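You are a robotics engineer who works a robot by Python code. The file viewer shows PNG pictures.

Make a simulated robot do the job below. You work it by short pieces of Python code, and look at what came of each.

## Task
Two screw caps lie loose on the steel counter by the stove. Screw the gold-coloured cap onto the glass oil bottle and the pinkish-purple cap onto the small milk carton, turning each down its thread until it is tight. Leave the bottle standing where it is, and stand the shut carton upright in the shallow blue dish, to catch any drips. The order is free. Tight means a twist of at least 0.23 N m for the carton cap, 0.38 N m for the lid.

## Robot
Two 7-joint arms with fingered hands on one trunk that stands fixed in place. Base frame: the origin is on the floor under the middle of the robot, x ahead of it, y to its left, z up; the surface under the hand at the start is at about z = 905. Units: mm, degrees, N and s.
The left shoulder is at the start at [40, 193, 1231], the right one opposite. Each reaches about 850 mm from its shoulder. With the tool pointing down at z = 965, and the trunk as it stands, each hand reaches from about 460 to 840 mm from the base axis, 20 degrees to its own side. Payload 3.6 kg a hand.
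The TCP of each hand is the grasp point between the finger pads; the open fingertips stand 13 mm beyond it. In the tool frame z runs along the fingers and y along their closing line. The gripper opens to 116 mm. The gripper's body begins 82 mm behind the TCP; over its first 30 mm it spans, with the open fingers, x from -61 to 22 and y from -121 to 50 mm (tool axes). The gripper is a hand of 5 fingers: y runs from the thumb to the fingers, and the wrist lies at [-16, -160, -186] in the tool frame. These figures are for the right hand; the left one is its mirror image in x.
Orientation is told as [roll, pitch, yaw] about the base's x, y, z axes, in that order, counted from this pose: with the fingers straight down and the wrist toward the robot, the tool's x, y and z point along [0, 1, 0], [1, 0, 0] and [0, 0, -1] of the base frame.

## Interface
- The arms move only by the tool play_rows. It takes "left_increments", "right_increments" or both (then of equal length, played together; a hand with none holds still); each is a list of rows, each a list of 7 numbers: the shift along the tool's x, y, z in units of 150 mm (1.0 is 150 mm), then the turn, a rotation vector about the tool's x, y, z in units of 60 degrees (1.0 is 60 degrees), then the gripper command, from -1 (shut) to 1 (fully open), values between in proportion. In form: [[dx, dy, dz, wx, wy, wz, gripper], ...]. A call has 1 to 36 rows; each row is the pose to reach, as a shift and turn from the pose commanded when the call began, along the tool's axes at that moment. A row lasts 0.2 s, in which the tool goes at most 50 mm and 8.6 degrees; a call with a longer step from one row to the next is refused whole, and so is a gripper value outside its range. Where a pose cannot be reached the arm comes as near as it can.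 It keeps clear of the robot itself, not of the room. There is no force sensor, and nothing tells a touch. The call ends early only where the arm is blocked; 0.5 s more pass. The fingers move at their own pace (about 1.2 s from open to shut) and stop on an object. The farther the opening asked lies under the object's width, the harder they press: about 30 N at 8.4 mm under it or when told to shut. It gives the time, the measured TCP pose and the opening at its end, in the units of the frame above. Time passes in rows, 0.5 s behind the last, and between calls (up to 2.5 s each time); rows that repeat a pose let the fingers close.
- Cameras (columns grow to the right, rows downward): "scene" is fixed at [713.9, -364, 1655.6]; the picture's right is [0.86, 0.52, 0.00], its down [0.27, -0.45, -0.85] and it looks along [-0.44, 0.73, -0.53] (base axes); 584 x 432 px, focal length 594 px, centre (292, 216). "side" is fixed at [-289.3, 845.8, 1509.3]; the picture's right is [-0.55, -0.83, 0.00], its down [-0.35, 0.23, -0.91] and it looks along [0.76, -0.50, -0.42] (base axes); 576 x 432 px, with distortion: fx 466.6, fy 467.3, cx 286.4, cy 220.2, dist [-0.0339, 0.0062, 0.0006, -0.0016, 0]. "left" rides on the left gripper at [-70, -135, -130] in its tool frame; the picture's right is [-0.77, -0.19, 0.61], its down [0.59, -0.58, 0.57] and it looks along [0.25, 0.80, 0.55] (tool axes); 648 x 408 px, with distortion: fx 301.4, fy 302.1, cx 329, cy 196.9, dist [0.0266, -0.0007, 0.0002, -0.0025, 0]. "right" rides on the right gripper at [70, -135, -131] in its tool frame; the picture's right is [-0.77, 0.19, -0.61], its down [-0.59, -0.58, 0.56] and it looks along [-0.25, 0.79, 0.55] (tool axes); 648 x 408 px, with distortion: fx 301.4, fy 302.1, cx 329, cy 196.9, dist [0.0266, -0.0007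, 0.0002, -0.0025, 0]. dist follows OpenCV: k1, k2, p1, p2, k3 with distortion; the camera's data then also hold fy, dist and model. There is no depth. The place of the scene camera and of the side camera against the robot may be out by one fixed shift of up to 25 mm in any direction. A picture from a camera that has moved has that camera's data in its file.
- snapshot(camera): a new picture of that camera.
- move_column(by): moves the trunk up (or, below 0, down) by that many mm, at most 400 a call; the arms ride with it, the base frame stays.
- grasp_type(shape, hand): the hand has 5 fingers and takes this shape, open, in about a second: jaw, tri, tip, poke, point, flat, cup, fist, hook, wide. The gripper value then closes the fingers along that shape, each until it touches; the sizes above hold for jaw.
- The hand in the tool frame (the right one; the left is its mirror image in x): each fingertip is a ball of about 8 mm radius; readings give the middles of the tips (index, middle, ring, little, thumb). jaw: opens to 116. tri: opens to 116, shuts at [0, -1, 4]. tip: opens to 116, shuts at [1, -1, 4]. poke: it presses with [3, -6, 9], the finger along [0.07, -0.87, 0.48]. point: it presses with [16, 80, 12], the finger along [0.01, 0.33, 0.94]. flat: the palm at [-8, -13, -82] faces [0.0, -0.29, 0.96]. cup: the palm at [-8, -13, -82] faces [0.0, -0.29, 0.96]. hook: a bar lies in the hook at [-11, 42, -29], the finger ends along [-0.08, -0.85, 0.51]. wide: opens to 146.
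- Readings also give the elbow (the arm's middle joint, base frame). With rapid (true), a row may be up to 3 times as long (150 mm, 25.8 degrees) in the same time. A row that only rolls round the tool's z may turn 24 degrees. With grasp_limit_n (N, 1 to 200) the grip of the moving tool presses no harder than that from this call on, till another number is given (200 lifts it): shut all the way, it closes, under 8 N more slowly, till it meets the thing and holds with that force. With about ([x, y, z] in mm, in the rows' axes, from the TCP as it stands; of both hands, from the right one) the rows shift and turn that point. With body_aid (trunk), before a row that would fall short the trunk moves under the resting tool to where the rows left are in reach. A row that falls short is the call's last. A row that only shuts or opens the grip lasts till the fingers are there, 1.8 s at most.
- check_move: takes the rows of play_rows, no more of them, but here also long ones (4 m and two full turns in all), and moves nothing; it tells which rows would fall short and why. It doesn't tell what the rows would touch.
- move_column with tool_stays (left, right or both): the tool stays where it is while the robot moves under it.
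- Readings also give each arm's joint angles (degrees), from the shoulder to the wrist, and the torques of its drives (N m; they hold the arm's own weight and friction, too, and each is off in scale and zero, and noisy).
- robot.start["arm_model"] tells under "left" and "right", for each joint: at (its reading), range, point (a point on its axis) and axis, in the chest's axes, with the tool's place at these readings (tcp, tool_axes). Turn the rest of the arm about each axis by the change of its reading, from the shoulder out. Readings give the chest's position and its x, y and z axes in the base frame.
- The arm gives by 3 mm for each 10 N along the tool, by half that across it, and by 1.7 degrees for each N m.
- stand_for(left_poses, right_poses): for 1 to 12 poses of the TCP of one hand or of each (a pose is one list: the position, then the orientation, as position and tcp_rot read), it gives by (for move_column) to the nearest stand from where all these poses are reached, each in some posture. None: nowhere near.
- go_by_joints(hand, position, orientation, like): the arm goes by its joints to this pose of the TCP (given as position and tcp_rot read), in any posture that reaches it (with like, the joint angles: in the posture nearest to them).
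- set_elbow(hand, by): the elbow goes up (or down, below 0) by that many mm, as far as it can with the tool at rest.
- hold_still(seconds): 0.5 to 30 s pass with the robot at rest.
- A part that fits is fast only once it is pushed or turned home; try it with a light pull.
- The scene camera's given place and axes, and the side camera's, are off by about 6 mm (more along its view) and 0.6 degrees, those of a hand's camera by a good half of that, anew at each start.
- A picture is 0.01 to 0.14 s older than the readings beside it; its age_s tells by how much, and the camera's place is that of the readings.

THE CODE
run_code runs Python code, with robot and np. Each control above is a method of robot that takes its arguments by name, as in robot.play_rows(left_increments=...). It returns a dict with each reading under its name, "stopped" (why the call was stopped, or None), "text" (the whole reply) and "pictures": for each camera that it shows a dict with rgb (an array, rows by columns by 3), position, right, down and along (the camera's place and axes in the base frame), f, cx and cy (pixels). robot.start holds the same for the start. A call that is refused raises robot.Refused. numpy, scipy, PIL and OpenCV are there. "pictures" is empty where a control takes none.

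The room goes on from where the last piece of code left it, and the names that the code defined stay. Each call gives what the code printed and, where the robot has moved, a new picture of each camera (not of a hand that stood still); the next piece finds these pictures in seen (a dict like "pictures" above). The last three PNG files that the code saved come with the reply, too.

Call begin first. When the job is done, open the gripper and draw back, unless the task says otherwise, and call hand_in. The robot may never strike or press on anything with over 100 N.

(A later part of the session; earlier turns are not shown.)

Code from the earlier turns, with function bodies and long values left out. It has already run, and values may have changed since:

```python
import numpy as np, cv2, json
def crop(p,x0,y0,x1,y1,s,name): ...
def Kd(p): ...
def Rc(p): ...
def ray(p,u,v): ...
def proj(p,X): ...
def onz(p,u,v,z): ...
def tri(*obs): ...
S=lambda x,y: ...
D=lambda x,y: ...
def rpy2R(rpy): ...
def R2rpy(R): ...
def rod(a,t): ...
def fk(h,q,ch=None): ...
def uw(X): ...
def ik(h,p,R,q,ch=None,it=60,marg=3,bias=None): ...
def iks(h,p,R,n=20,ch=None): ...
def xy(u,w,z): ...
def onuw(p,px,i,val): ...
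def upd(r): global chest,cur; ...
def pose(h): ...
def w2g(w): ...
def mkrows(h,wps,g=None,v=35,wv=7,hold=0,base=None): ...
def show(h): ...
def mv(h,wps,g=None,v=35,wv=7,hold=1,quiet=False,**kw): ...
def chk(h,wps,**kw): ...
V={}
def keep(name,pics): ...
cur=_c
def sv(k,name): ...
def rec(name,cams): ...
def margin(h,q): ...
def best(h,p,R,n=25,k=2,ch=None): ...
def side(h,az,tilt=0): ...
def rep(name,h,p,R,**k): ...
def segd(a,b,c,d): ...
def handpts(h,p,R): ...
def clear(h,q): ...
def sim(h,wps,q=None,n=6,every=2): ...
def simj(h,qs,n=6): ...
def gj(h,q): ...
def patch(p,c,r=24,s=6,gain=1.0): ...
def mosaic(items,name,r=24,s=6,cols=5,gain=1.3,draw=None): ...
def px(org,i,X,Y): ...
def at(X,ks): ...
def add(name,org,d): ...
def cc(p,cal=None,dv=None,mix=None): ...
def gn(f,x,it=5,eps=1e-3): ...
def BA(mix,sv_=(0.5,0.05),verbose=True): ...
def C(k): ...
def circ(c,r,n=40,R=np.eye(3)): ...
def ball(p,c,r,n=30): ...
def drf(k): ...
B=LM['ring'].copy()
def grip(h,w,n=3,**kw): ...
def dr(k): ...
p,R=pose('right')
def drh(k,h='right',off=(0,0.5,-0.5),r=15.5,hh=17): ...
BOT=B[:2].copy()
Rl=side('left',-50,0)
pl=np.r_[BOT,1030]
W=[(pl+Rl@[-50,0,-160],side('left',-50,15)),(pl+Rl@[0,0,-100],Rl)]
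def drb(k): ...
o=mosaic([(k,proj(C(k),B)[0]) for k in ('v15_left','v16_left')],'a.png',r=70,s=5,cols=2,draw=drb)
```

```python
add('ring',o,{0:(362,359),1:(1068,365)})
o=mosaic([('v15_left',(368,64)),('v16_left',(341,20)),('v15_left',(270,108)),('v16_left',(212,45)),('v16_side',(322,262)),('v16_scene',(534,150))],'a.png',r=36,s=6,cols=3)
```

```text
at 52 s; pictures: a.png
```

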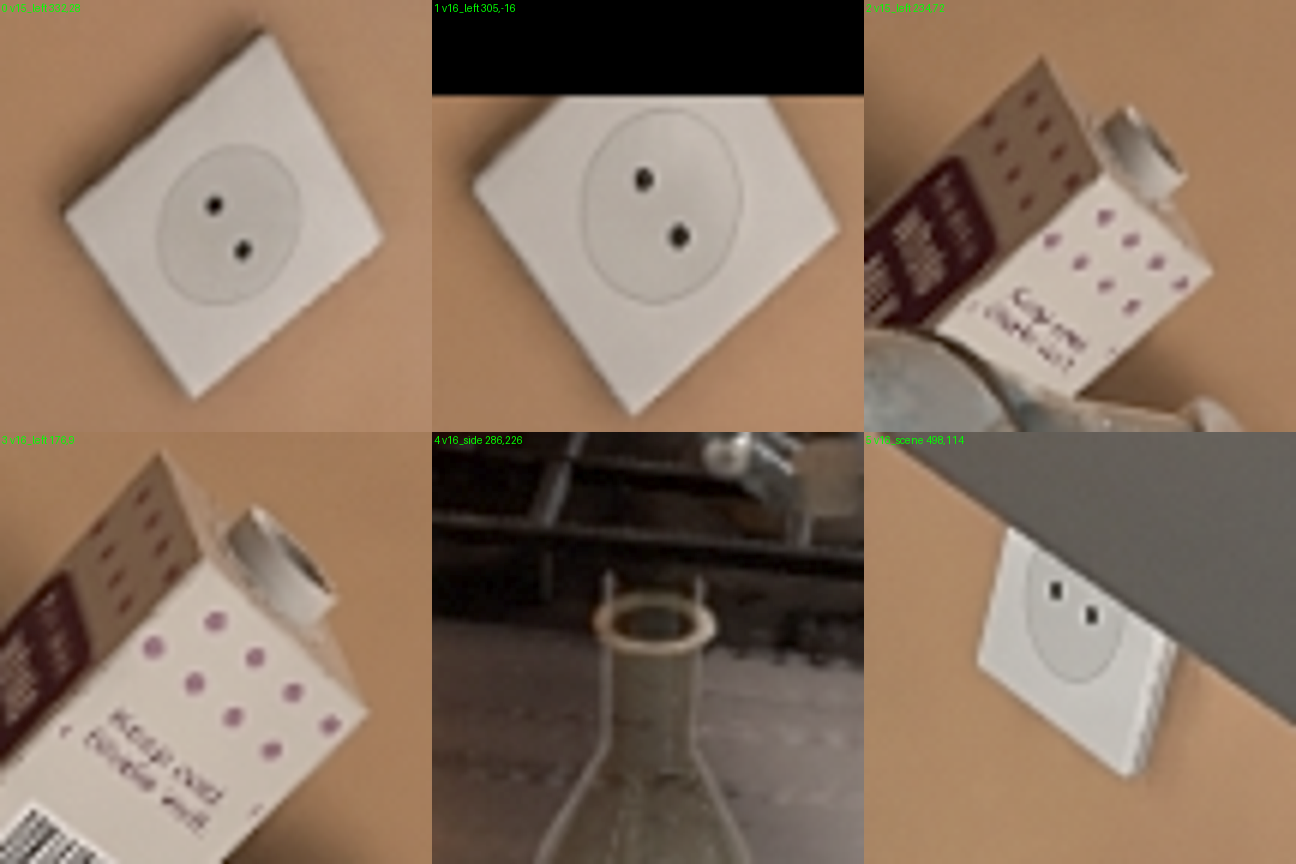

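```python
add('sL',o,{0:(214,205),1:(644,179)}); add('sR',o,{0:(243,249),1:(679,236)})
add('c4',o,{2:(1042,56),3:(161,451)}); add('c2',o,{2:(1101,168),3:(207,558)}); add('c1',o,{2:(1213,271),3:(369,712)}); add('spout',o,{2:(1158,140),3:(293,552)})
CAL,LM,DV=BA(0.5,(0.7,0.08))
B=LM['ring'].copy(); t,R=pose('left'); print(R.T@(B-t))
def drb(k):
    p=C(k); return [(proj(p,circ([B[0],B[1],z],r,60)),col) for z,r,col in ((912,30.5,(0,255,0)),(1075,30.5,(0,255,0)),(B[2],15,(255,0,0)),(1162,12.5,(0,255,255)))]
o=mosaic([(k,proj(C(k),B)[0]) for k in ('v15_left','v16_left','v5_left','v4_left','v7_right','v16_side')],'a.png',r=50,s=5,cols=3,draw=drb)
```

```text
mix 0.5 cost 69.53107307713145
scene [-11.68, 2.57, 10.91, -0.23, 0.68, -0.04] [2.96, 3.2, 2.95, 0.16, 0.15, 0.09]
side [6.87, 5.11, -12.37, 0.09, 0.08, 0.18] [2.47, 2.68, 2.86, 0.18, 0.15, 0.12]
left [-3.54, -1.87, 6.22, 0.14, 0.17, -0.37] [1.18, 0.92, 1.14, 0.07, 0.1, 0.1]
right [0.95, 0.93, -5.59, 0.47, 0.15, -0.09] [0.98, 0.98, 0.94, 0.09, 0.09, 0.09]
c1 [ 354.5  692.8 1022.2] [1.2 1.5 1.1]
c2 [ 319.5  711.1 1022.5] [1.1 1.6 1.1]
c3 [ 377.4  733.1 1021.5] [1.2 1.7 1.2]
c4 [ 343.4  752.5 1021.8] [1.3 1.7 1.2]
gold [388.  204.4 929.1] [1.2 0.7 1.4]
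pink [232.4 359.6 923.2] [1.  0.8 1.3]
ring [ 200.1  443.1 1145.2] [0.9 0.8 0.8]
sL [ 568.6  758.7 1170.2] [1.6 1.8 1. ]
sR [ 582.2  745.6 1170.1] [1.6 1.7 1. ]
spout [ 347.7  722.1 1030.2] [1.2 1.6 1.1]
{'v0_left': 0.2, 'v0_scene': 0.6, 'v0_side': 1.0, 'v10_right': 0.1, 'v15_left': 0.7, 'v16_left': 0.2, 'v1_right': 0.1, 'v2_right': 0.5, 'v3_left': 0.3, 'v4_left': 0.2, 'v5_left': 0.7, 'v6_right': 0.2, 'v7_right': 0.8, 'v8_right': 0.5, 'v9_right': 0.4}
[-115.1   -0.1   -0.7]
at 52 s; pictures: a.png
```

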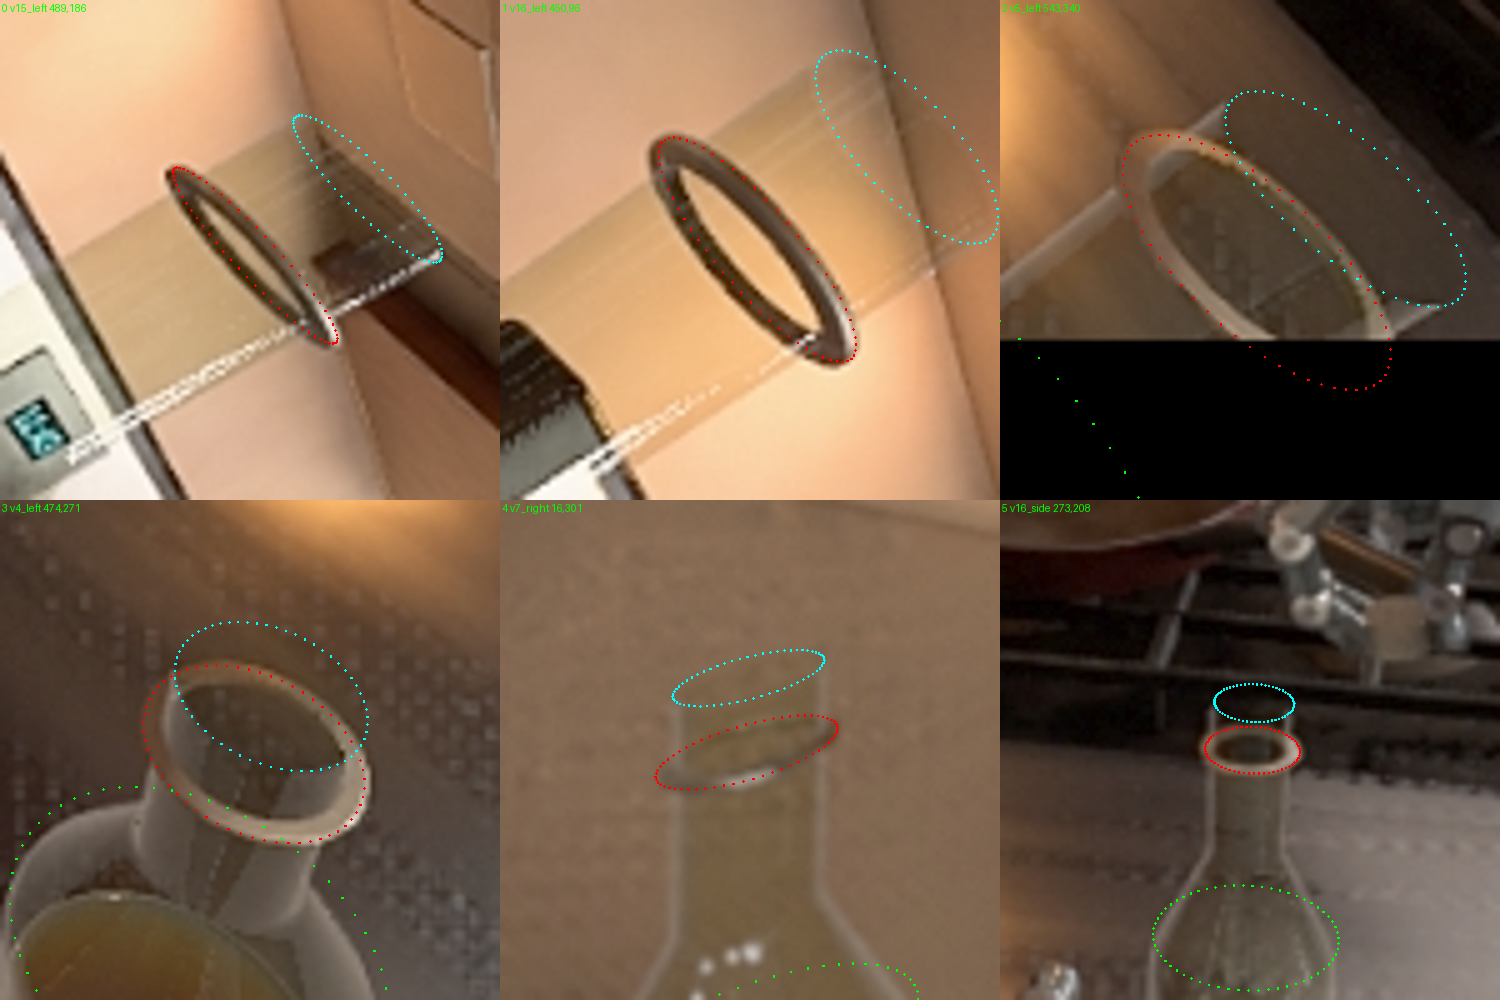

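```python
grip('left',72,2); grip('left',62,2); grip('left',56,2); grip('left',49,3); show('left')
rec('v17',['left','side','scene'])
o=mosaic([(k,proj(C(k),B)[0]) for k in ('v17_left','v17_side','v17_scene')],'a.png',r=50,s=5,cols=3,draw=drb)
```

```text
left asked 72 width 71.3 [[-8.9, 43.9, 4.8], [10.9, 43.1, 4.0], [26.2, 43.9, -0.2], [43.6, 47.6, -17.7], [-0.3, -43.4, 5.4]]
left asked 62 width 62.6 [[-8.4, 39.9, 4.4], [9.8, 39.5, 4.6], [27.0, 40.8, -0.4], [43.7, 37.8, -17.0], [-0.5, -39.4, 5.2]]
left asked 56 width 62.6 [[-9.2, 40.7, 5.0], [9.6, 39.9, 3.8], [27.0, 40.8, -0.4], [43.7, 37.8, -17.0], [0.4, -38.2, 5.6]]
left asked 49 width 62.2 [[-9.2, 40.7, 5.0], [9.0, 40.7, 4.8], [27.9, 40.2, -0.2], [43.7, 37.8, -17.0], [-0.9, -36.3, 5.2]]
left [ 201.1  444.  1029.9] [-90.    0.2  40.1] w 62.2 q [-33.8   1.8  64.7 112.4 120.3 -67.2   9.6] elb [-149.2  216.2  993.7] t 56.8
at 57 s; pictures: scene, left, side, a.png
```

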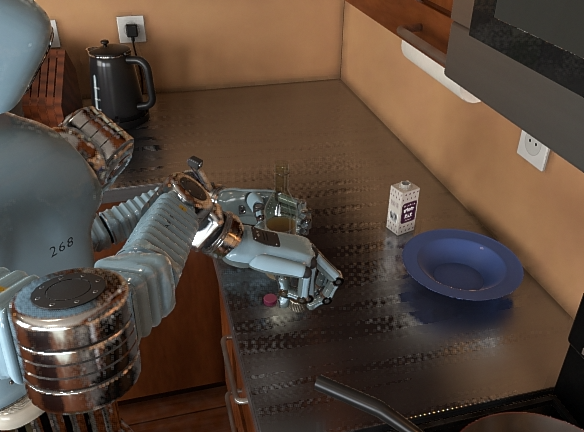

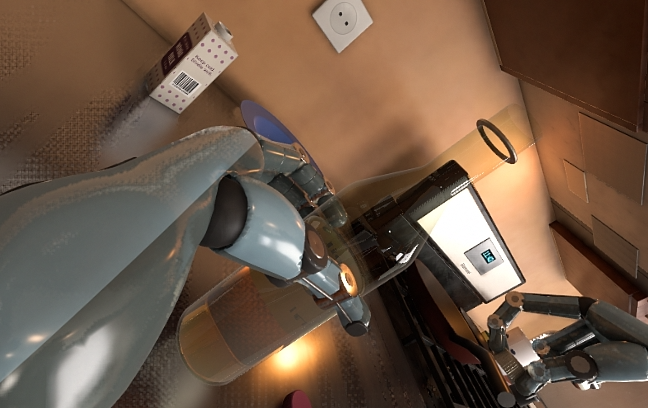

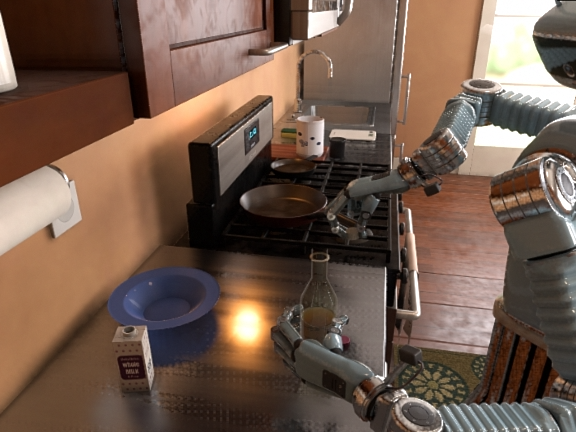

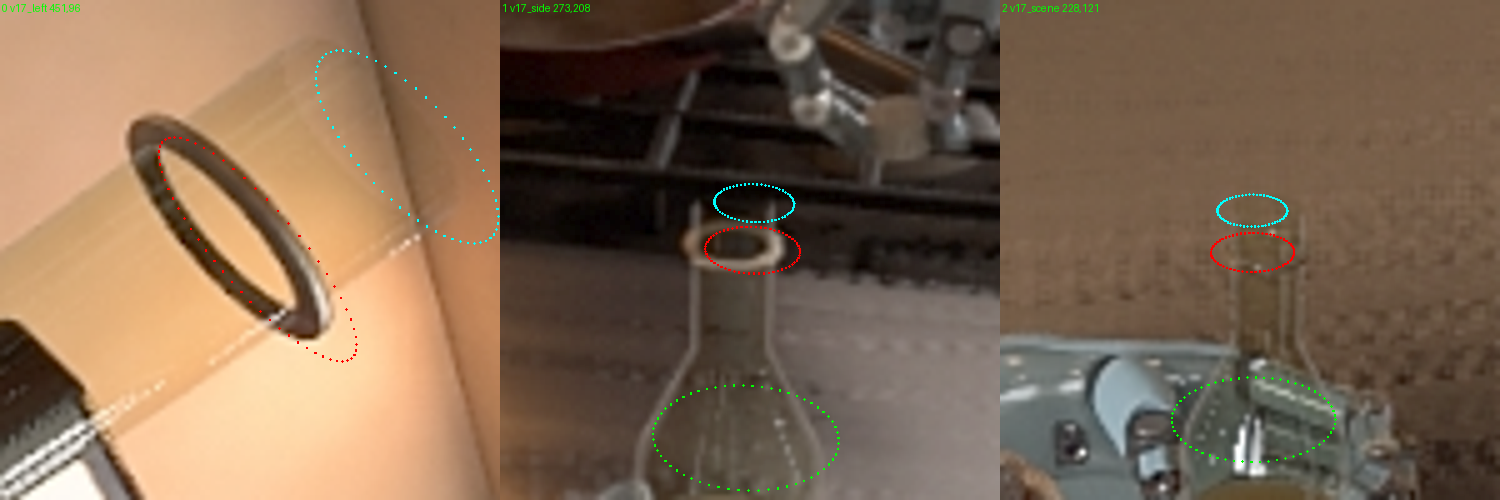

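```python
DV['v17_left']=DV['v16_left']
def Cl():  # left camera, at its last refined pose
    return C('v16_left')
obs=[px(o,0,228,227),px(o,1,733,245),px(o,2,1270,250)]
X,e=tri((Cl(),*obs[0][1:]),(C(obs[1][0]),*obs[1][1:]),(C(obs[2][0]),*obs[2][1:])); print(X,e,Rl.T@(X-B))
def drb2(k):
    p=Cl(); return [(proj(p,circ([B[0],B[1],z],r,90)),col) for z,r,col in ((912,31,(0,255,0)),(1075,31,(0,255,0)))]
o=mosaic([(k,(230,340)) for k in ('v16_left','v17_left')],'a.png',r=66,s=5,cols=2,draw=drb2)
```

```text
[ 205.4  446.4 1146. ] [0.6, 0.6, 0.1] [-0.8  6.1  0.8]
at 57 s; pictures: a.png
```

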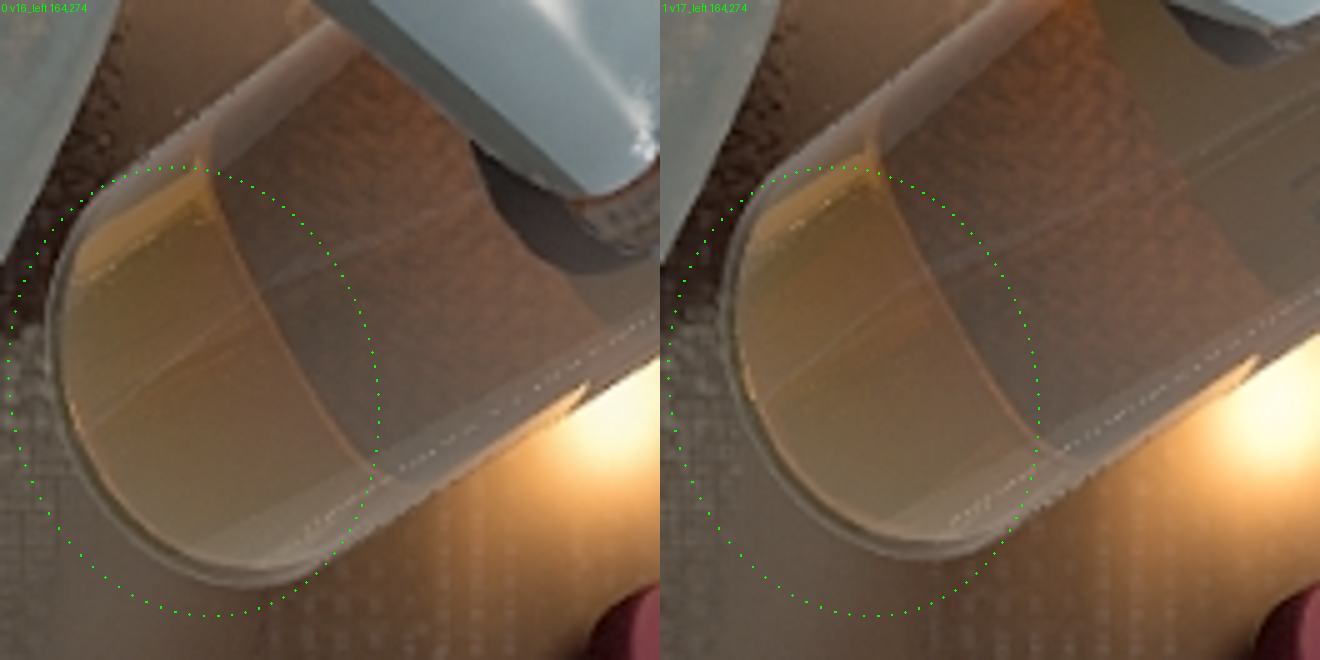

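```python
B2=X.copy(); BOT=B2[:2].copy()
W=[([340,270,1200],rpy2R([0,0,60])),(np.r_[BOT,1215],rpy2R([0,0,75]))]
q=sim('right',W,every=3); sim('right',[(np.r_[BOT,1170],rpy2R([0,0,75])),(np.r_[BOT,1170],rpy2R([0,0,115])),(np.r_[BOT,1170],rpy2R([0,0,40]))],q=q,every=3)
r=chk('right',W+[(np.r_[BOT,1170],rpy2R([0,0,115])),(np.r_[BOT,1170],rpy2R([0,0,40]))])
```

```text
[106.  21. -73. 116.  55. -68.  78.] e 0 elb [ 360. -152. 1342.] armbot 178 handbot 183 cab 145 lowhand 1128 lowarm 1264
[111.  23. -67. 109.  69. -62.  61.] e 0 elb [ 351. -155. 1375.] armbot 190 handbot 155 cab 105 lowhand 1195 lowarm 1320
-
[117.   8. -65.  97.  71. -60.  59.] e 0 elb [ 325.  -68. 1383.] armbot 111 handbot 63 cab 84 lowhand 1203 lowarm 1328
[125.  -8. -61.  78.  75. -57.  49.] e 0 elb [ 273.   14. 1381.] armbot 69 handbot 49 cab 65 lowhand 1210 lowarm 1326
-
[124.  -9. -64.  79.  72. -55.  52.] e 0 elb [ 277.   15. 1371.] armbot 48 handbot 39 cab 86 lowhand 1188 lowarm 1316
[122.  -9. -66.  81.  70. -54.  54.] e 0 elb [ 280.   16. 1361.] armbot 26 handbot 36 cab 108 lowhand 1165 lowarm 1301
-
[115.  -9. -63.  74.  86. -47.  18.] e 0 elb [ 297.    6. 1331.] armbot 26 handbot 36 cab 108 lowhand 1165 lowarm 1276
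[109. -16. -55.  59. 104. -57. -23.] e 0 elb [ 287.   24. 1298.] armbot 26 handbot 36 cab 96 lowhand 1165 lowarm 1243
-
[125.  -7. -70.  81.  75. -48.  52.] e 0 elb [ 276.   12. 1378.] armbot 26 handbot 36 cab 108 lowhand 1165 lowarm 1301
[142. -17. -68.  71.  72. -72.  90.] e 0 elb [ 198.   65. 1402.] armbot 26 handbot 36 cab 108 lowhand 1165 lowarm 1301
-
right hand would fall short: row 10, 11, 12, 13, 14, 15, 16, 17, 18, 19, 20, 21, 22, 23, 24, 25, 26, 27, 28 (row 10: the arm would meet the robot's body; short by 8.0 mm and 1.0 degrees; no clear posture reaches the last pose from here; with body_aid the robot looks for a place from which the rows are in reach)
right fingertips at the last pose, as now bent (base frame): [[215.0, 465.0, 1165.0], [228.0, 452.0, 1166.0], [205.0, 411.0, 1235.0], [210.0, 400.0, 1242.0], [191.0, 433.0, 1166.0]]
at 57 s; pictures: scene, side
```

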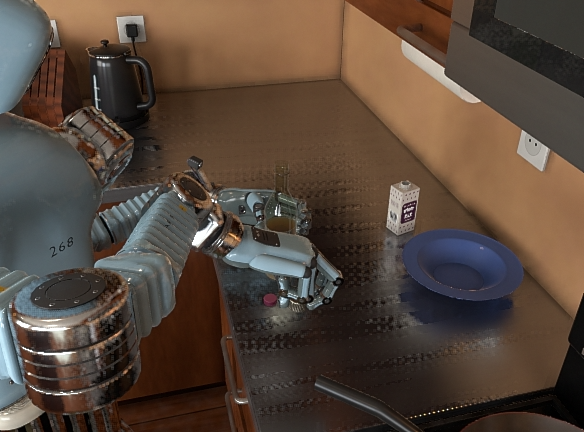

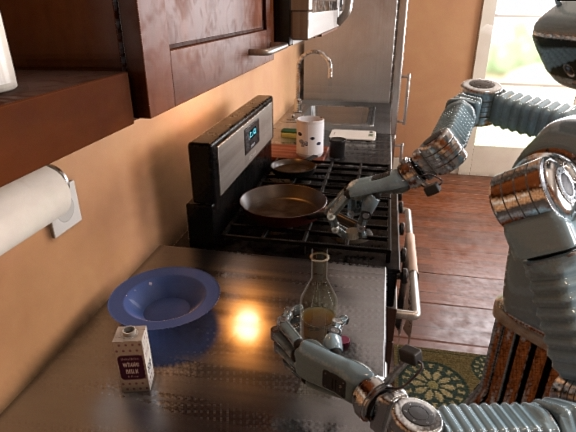

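```python
for y in (40,55,70,85,100,115):
    for z in (1165,1200):
        r=robot.stand_for(right_poses=[[*BOT.tolist(),z,0,0,y]]); print(y,z,r['text'][:200].replace('\n',' | '))
```

```text
40 1165 by: None
40 1200 by: None
55 1165 by: None
55 1200 by: None
70 1165 by: None
70 1200 by: None
85 1165 by: 100.0
85 1200 by: 100.0
100 1165 by: 100.0
100 1200 by: 100.0
115 1165 by: None
115 1200 by: None
at 57 s; pictures: scene, side
```

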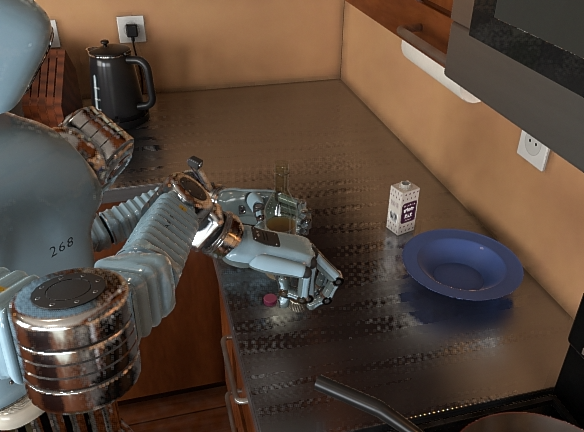

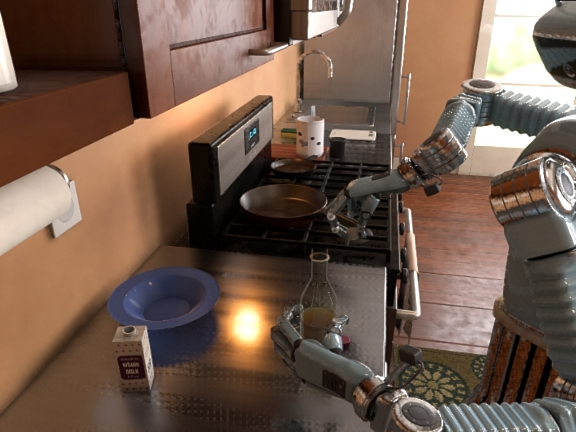

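```python
def sf(**k):
    r=robot.stand_for(**k); return r.get('by',r['text'])
print('R top',[(y,sf(right_poses=[[*BOT.tolist(),1165,0,0,y]])) for y in (75,80,90,95,105,110)])
print('L top',[(y,sf(left_poses=[[*BOT.tolist(),1165,0,0,y]])) for y in range(-120,41,20)])
for tl in (0,20,40):
    print('R side',tl,[(az,sf(right_poses=[[*BOT.tolist(),1030,*R2rpy(side('right',az,tl)).tolist()]])) for az in (110,120,130,140,150,160,170,180)])
```

```text
R top [(75, None), (80, 100.0), (90, 100.0), (95, 100.0), (105, 100.0), (110, None)]
L top [(-120, 0.0), (-100, 0.0), (-80, 0.0), (-60, 0.0), (-40, 0.0), (-20, 0.0), (0, 0.0), (20, -100.0), (40, -100.0)]
R side 0 [(110, 0.0), (120, -100.0), (130, 0.0), (140, -100.0), (150, -100.0), (160, -200.0), (170, -300.0), (180, -200.0)]
R side 20 [(110, 0.0), (120, 0.0), (130, 0.0), (140, 0.0), (150, -100.0), (160, -200.0), (170, -200.0), (180, -200.0)]
R side 40 [(110, None), (120, 0.0), (130, 0.0), (140, 0.0), (150, 0.0), (160, -100.0), (170, -200.0), (180, -200.0)]
at 57 s; pictures: scene, side
```

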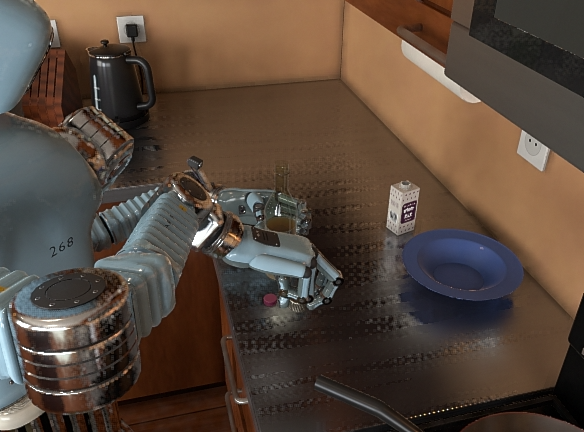

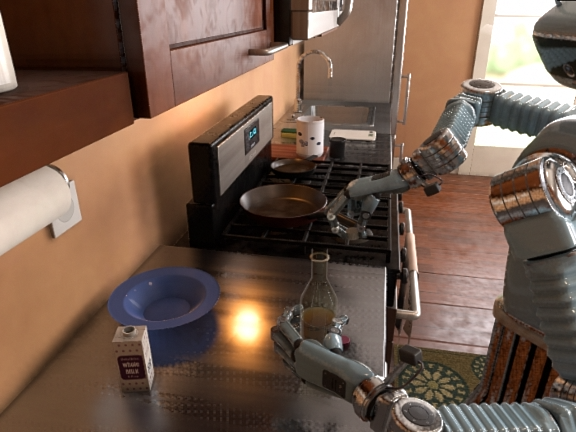

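```python
import datetime; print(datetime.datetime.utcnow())
pk=LM['pink']
print('R pink',[(y,sf(right_poses=[[*pk[:2].tolist(),925,0,0,y]])) for y in (40,50,60,70,80,90,100,110,120,130)])
print('L pink',[(y,sf(left_poses=[[*pk[:2].tolist(),925,0,0,y]])) for y in range(-140,41,20)])
for P in ((380,280),(420,260),(430,330)):
    print('R cart',P,[(y,sf(right_poses=[[*P,1035,0,0,y]])) for y in (0,20,40,60,80,100,120)])
    print('L side',P,[(az,sf(left_poses=[[*P,990,*R2rpy(side('left',az,15)).tolist()]])) for az in (-90,-70,-50,-30,-10)])
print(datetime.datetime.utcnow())
```

```text
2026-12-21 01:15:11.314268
R pink [(40, None), (50, 0.0), (60, 0.0), (70, 0.0), (80, 0.0), (90, 0.0), (100, 0.0), (110, -200.0), (120, -200.0), (130, -200.0)]
L pink [(-140, 0.0), (-120, 0.0), (-100, 0.0), (-80, 0.0), (-60, 0.0), (-40, 0.0), (-20, 0.0), (0, 0.0), (20, 100.0), (40, 100.0)]
R cart (380, 280) [(0, 0.0), (20, 0.0), (40, 0.0), (60, 0.0), (80, 0.0), (100, 0.0), (120, -100.0)]
L side (380, 280) [(-90, 0.0), (-70, 0.0), (-50, 0.0), (-30, 0.0), (-10, 0.0)]
R cart (420, 260) [(0, 0.0), (20, 0.0), (40, 0.0), (60, 0.0), (80, 0.0), (100, -100.0), (120, -100.0)]
L side (420, 260) [(-90, 0.0), (-70, 0.0), (-50, 0.0), (-30, 0.0), (-10, 0.0)]
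R cart (430, 330) [(0, None), (20, -100.0), (40, 0.0), (60, 0.0), (80, -100.0), (100, -100.0), (120, None)]
L side (430, 330) [(-90, 0.0), (-70, 0.0), (-50, 0.0), (-30, 0.0), (-10, 0.0)]
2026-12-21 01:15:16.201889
at 57 s; pictures: scene, side
```

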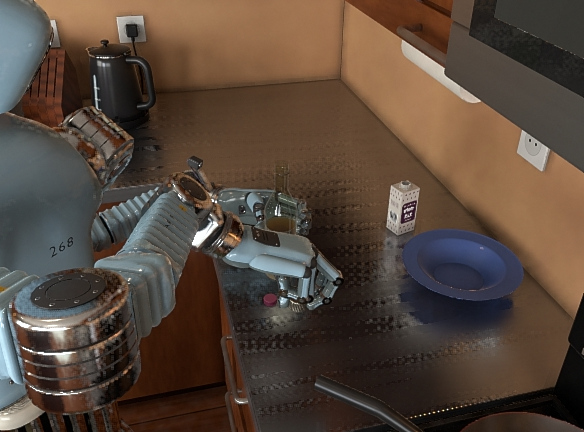

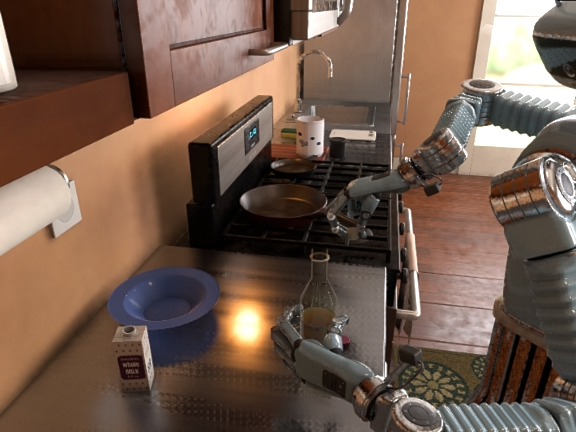

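```python
grip('left',56,1); grip('left',64,2); grip('left',100,3)
r=upd(robot.move_column(by=110,tool_stays='both')); show('left'); show('right'); print(r['chest position'],r['chest axes'],r['trunk travel left (down, up)'])
for y in (75,80,85,90,100,105,110): 
    r=robot.check_move(right_increments=mkrows('right',[([340,270,1200],rpy2R([0,0,80])),(np.r_[BOT,1200],rpy2R([0,0,92])),(np.r_[BOT,1165],rpy2R([0,0,92])),(np.r_[BOT,1165],rpy2R([0,0,y]))])); print(y,r['text'].split('\n')[0][:250])
```

```text
left asked 56 width 62.1 [[-8.5, 39.0, 4.9], [9.0, 40.7, 4.8], [27.9, 40.2, -0.2], [43.7, 37.8, -17.0], [-0.9, -36.3, 5.2]]
left asked 64 width 67.1 [[-8.5, 41.4, 5.1], [10.7, 40.7, 4.7], [28.2, 40.6, -0.3], [44.2, 39.0, -15.6], [0.0, -39.9, 6.5]]
left asked 100 width 102.0 [[-8.7, 56.5, 5.0], [10.1, 58.3, 4.7], [28.3, 58.4, -0.8], [44.6, 62.5, -17.2], [-0.3, -58.8, 3.7]]
left [ 200.6  442.8 1028.7] [-90.1   0.2  40.1] w 100.7 q [-28.4   0.8  61.1  92.8 118.4 -72.8  -8.4] elb [-123.5  213.  1082.9] t 62.6
right [ 360.3  236.  1066.1] [ 0.2 -0.1 39.9] w 23.7 q [ 87.7  12.  -93.1 111.1  27.3 -69.9  95.2] elb [ 351.7 -135.3 1341.6] t 62.6
[4.9, 0.2, 1359.4] [[0.9999, 0.0, -0.0159], [0.0, 1.0, -0.0003], [0.0159, 0.0003, 0.9999]] [-553.0, 209.0]
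75 every row is in reach
80 every row is in reach
85 every row is in reach
90 every row is in reach
100 every row is in reach
105 every row is in reach
110 every row is in reach
at 63 s; pictures: scene, left, side
```

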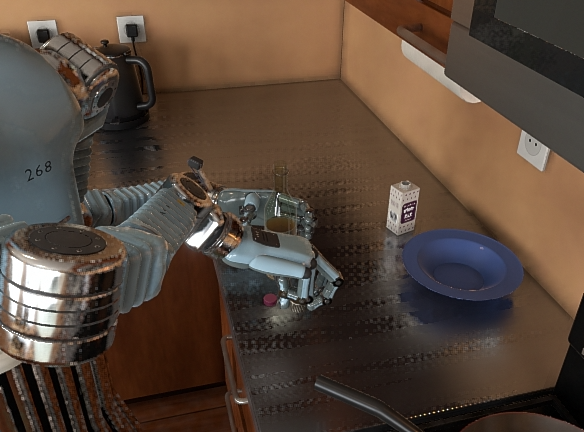

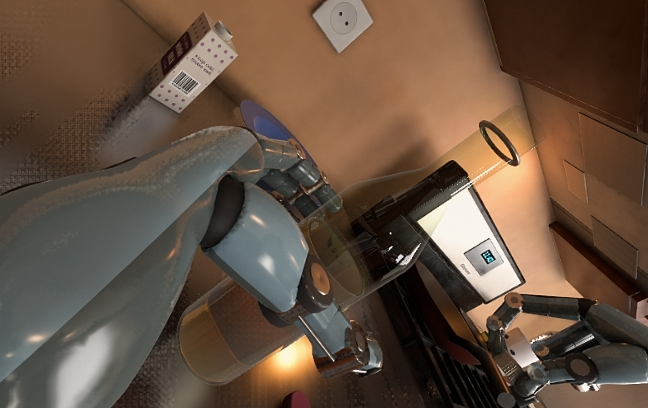

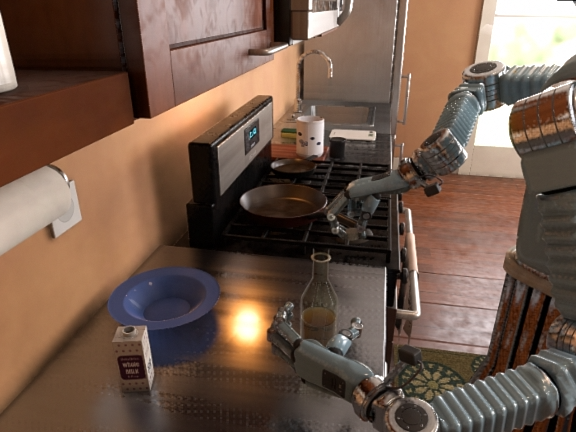

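```python
for y in (60,65,70,115,120): 
    r=robot.check_move(right_increments=mkrows('right',[([340,270,1200],rpy2R([0,0,80])),(np.r_[BOT,1200],rpy2R([0,0,92])),(np.r_[BOT,1165],rpy2R([0,0,92])),(np.r_[BOT,1165],rpy2R([0,0,y]))])); print(y,r['text'].split('\n')[0][:250])
rec('v18',['left','side','scene'])
o=mosaic([(k,proj(C(k),B)[0]) for k in ('v18_left','v18_side','v18_scene')]+[('v18_left',(341,20)),('v18_left',(212,45)),('v18_left',(215,345))],'a.png',r=50,s=5,cols=3)
```

```text
60 right hand would fall short: row 17, 18, 19 (row 17: the arm would meet the robot's body; short by 0.0 mm and 6.0 degrees; no clear posture reaches the last pose from here; it does with the tool turned by [7.0, 13.0, 0.0] degrees about the base axes;
65 right hand would fall short: row 17, 18 (row 17: the arm would meet the robot's body; short by 0.0 mm and 7.0 degrees; no clear posture reaches the last pose from here; it does with the tool turned by [6.0, 14.0, 0.0] degrees about the base axes; wit
70 right hand would fall short: row 18 (row 18: the arm would meet the robot's body; short by 0.0 mm and 8.0 degrees; no clear posture reaches the last pose from here; it does with the tool turned by [5.0, 14.0, 0.0] degrees about the base axes; with bo
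115 right hand would fall short: row 18 (row 18: the arm would meet the robot's body; short by 0.0 mm and 3.0 degrees; no clear posture reaches the last pose from here; it does with the tool turned by [14.0, 6.0, 0.0] degrees about the base axes; with bo
120 right hand would fall short: row 18 (row 18: the arm would meet the robot's body; short by 0.0 mm and 9.0 degrees; no clear posture reaches the last pose from here; it does with the tool turned by [13.0, 8.0, 0.0] degrees about the base axes; with bo
at 63 s; pictures: scene, side, a.png
```

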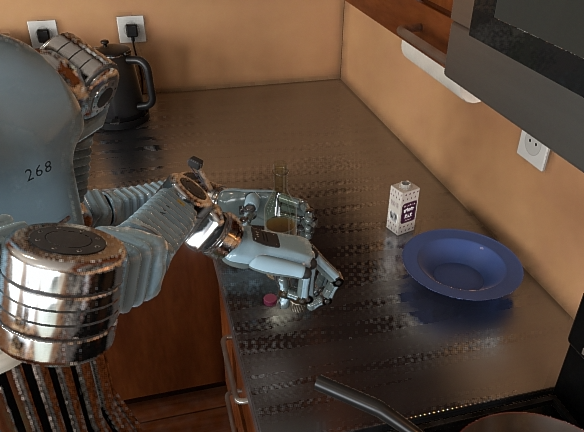

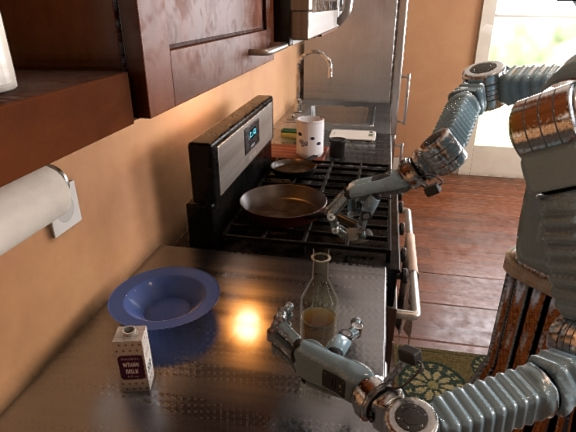

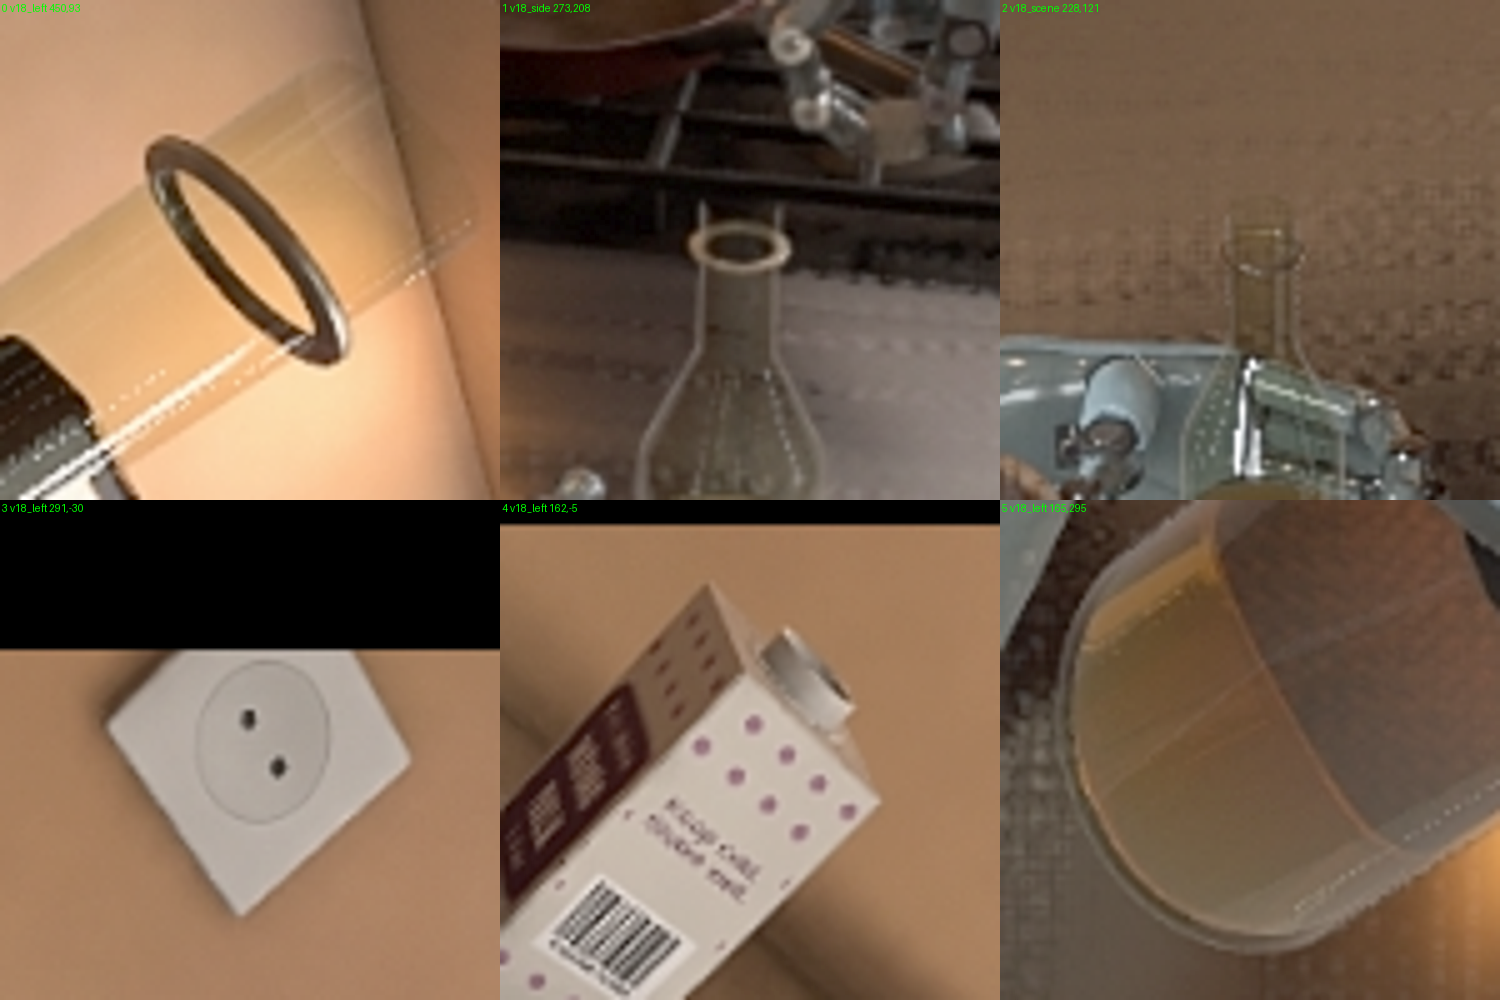

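```python
obs=[px(o,0,248,251),px(o,1,741,246),px(o,2,1263,248)]
B3,e=tri((Cl(),*obs[0][1:]),(C(obs[1][0]),*obs[1][1:]),(C(obs[2][0]),*obs[2][1:])); print(B3,e,Rl.T@(B3-B))
grip('left',70,2); grip('left',62,1); grip('left',56,2); grip('left',49,3)
BOT=B3[:2]+[0.7,0.7]
W=[([340,270,1200],rpy2R([0,0,80])),(np.r_[BOT,1215],rpy2R([0,0,92]))]
r=chk('right',W); mv('right',W,v=25,hold=3); rec('v19',['left','right','side','scene'])
c0=np.r_[BOT,1185]
o=mosaic([('v19_left',proj(Cl(),c0)[0]),('v19_right',(310,270))],'a.png',r=90,s=4,cols=2)
o=mosaic([(k,proj(C(k),c0)[0]) for k in ('v19_side','v19_scene')],'b.png',r=45,s=8,cols=2)
```

```text
[ 203.1  445.  1146.3] [0.7, 0.6, 0.5] [-1.2  3.5  0.4]
left asked 70 width 71.5 [[-9.0, 41.3, 4.6], [10.8, 41.6, 5.2], [27.5, 44.4, 0.7], [42.6, 45.9, -17.0], [-0.1, -43.9, 5.6]]
left asked 62 width 62.2 [[-9.1, 38.5, 4.4], [9.9, 39.4, 4.5], [27.8, 39.6, 0.1], [43.5, 35.6, -15.9], [0.1, -39.4, 5.0]]
left asked 56 width 61.6 [[-8.5, 39.2, 4.8], [10.3, 38.6, 4.8], [27.8, 39.6, 0.1], [43.5, 35.6, -15.9], [0.6, -37.0, 6.5]]
left asked 49 width 60.8 [[-8.5, 39.2, 4.8], [10.3, 38.6, 4.8], [27.8, 39.6, 0.1], [43.3, 34.7, -17.0], [0.0, -36.1, 6.2]]
every row is in reach
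right fingertips at the last pose, as now bent (base frame): [[194.0, 465.0, 1210.0], [213.0, 467.0, 1210.0], [231.0, 424.0, 1280.0], [243.0, 421.0, 1287.0], [205.0, 428.0, 1211.0]]
right [ 204.6  448.8 1212.8] [ 0.1  0.2 92.1] w 23.8 q [109.8 -10.8 -74.2  76.5  80.3 -38.6  26.4] elb [ 287.3    9.5 1428.3] t 70.9
at 71 s; pictures: scene, right, left, side, a.png, b.png
```

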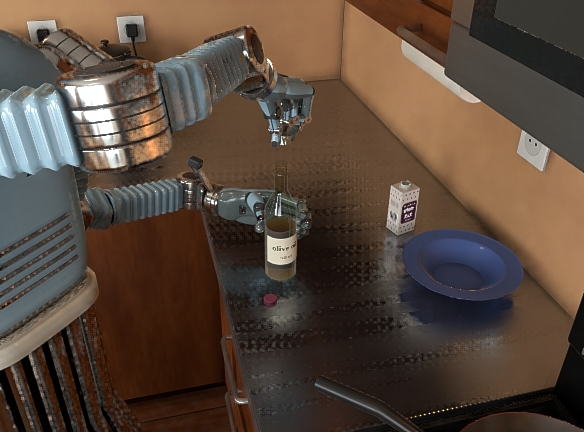

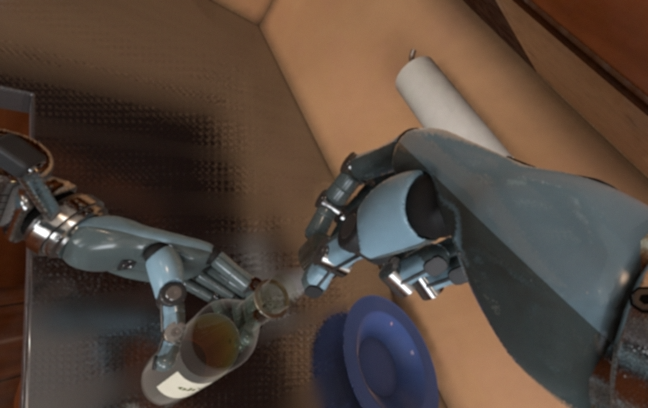

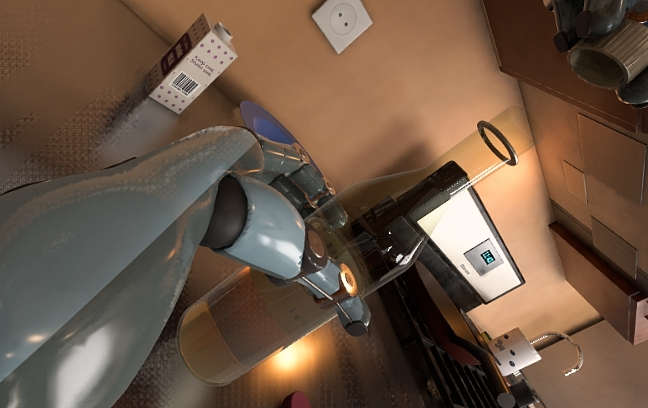

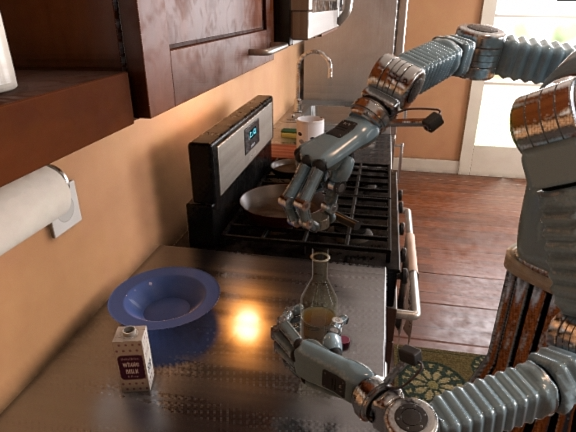

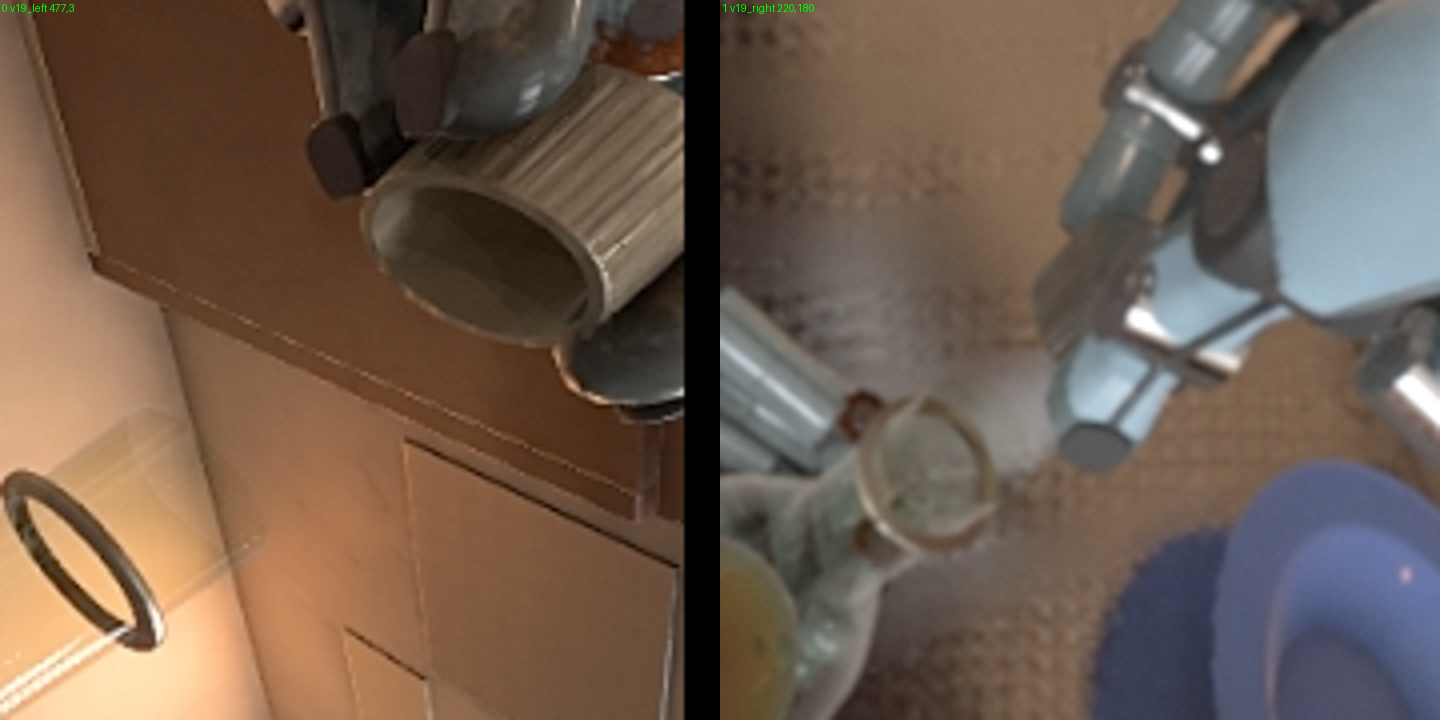

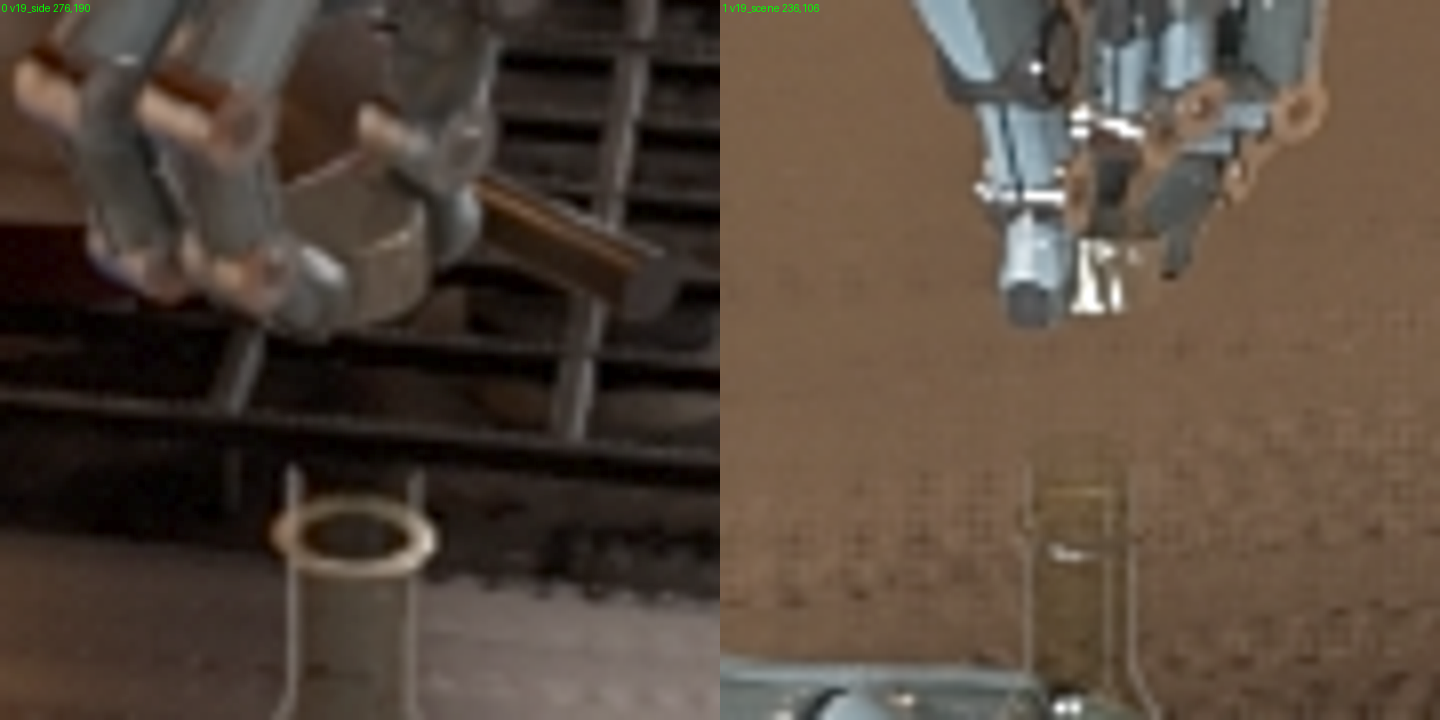

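```python
DV['v19_left']=DV['v16_left']
def Cx(k): return Cl() if V[k]['cam']=='left' else C(k)
def drh(k,h='right',off=(0,0.5,-0.5),r=15.5,hh=17):
    p=Cx(k); t,R=pose(h); out=[(proj(p,circ(t+R@off,r,60,R)),(0,255,0)),(proj(p,circ(t+R@(np.array(off)+[0,0,hh]),r,60,R)),(255,255,0))]
    return out
o=mosaic([('v19_left',(606,56))],'a.png',r=46,s=12,cols=1,gain=1.6,draw=drh)
o2=mosaic([('v19_side',(318,220)),('v19_scene',(281,138)),('v19_right',(316,255))],'b.png',r=25,s=10,cols=3,gain=1.4,draw=drh)
```

```text
at 71 s; pictures: a.png, b.png
```

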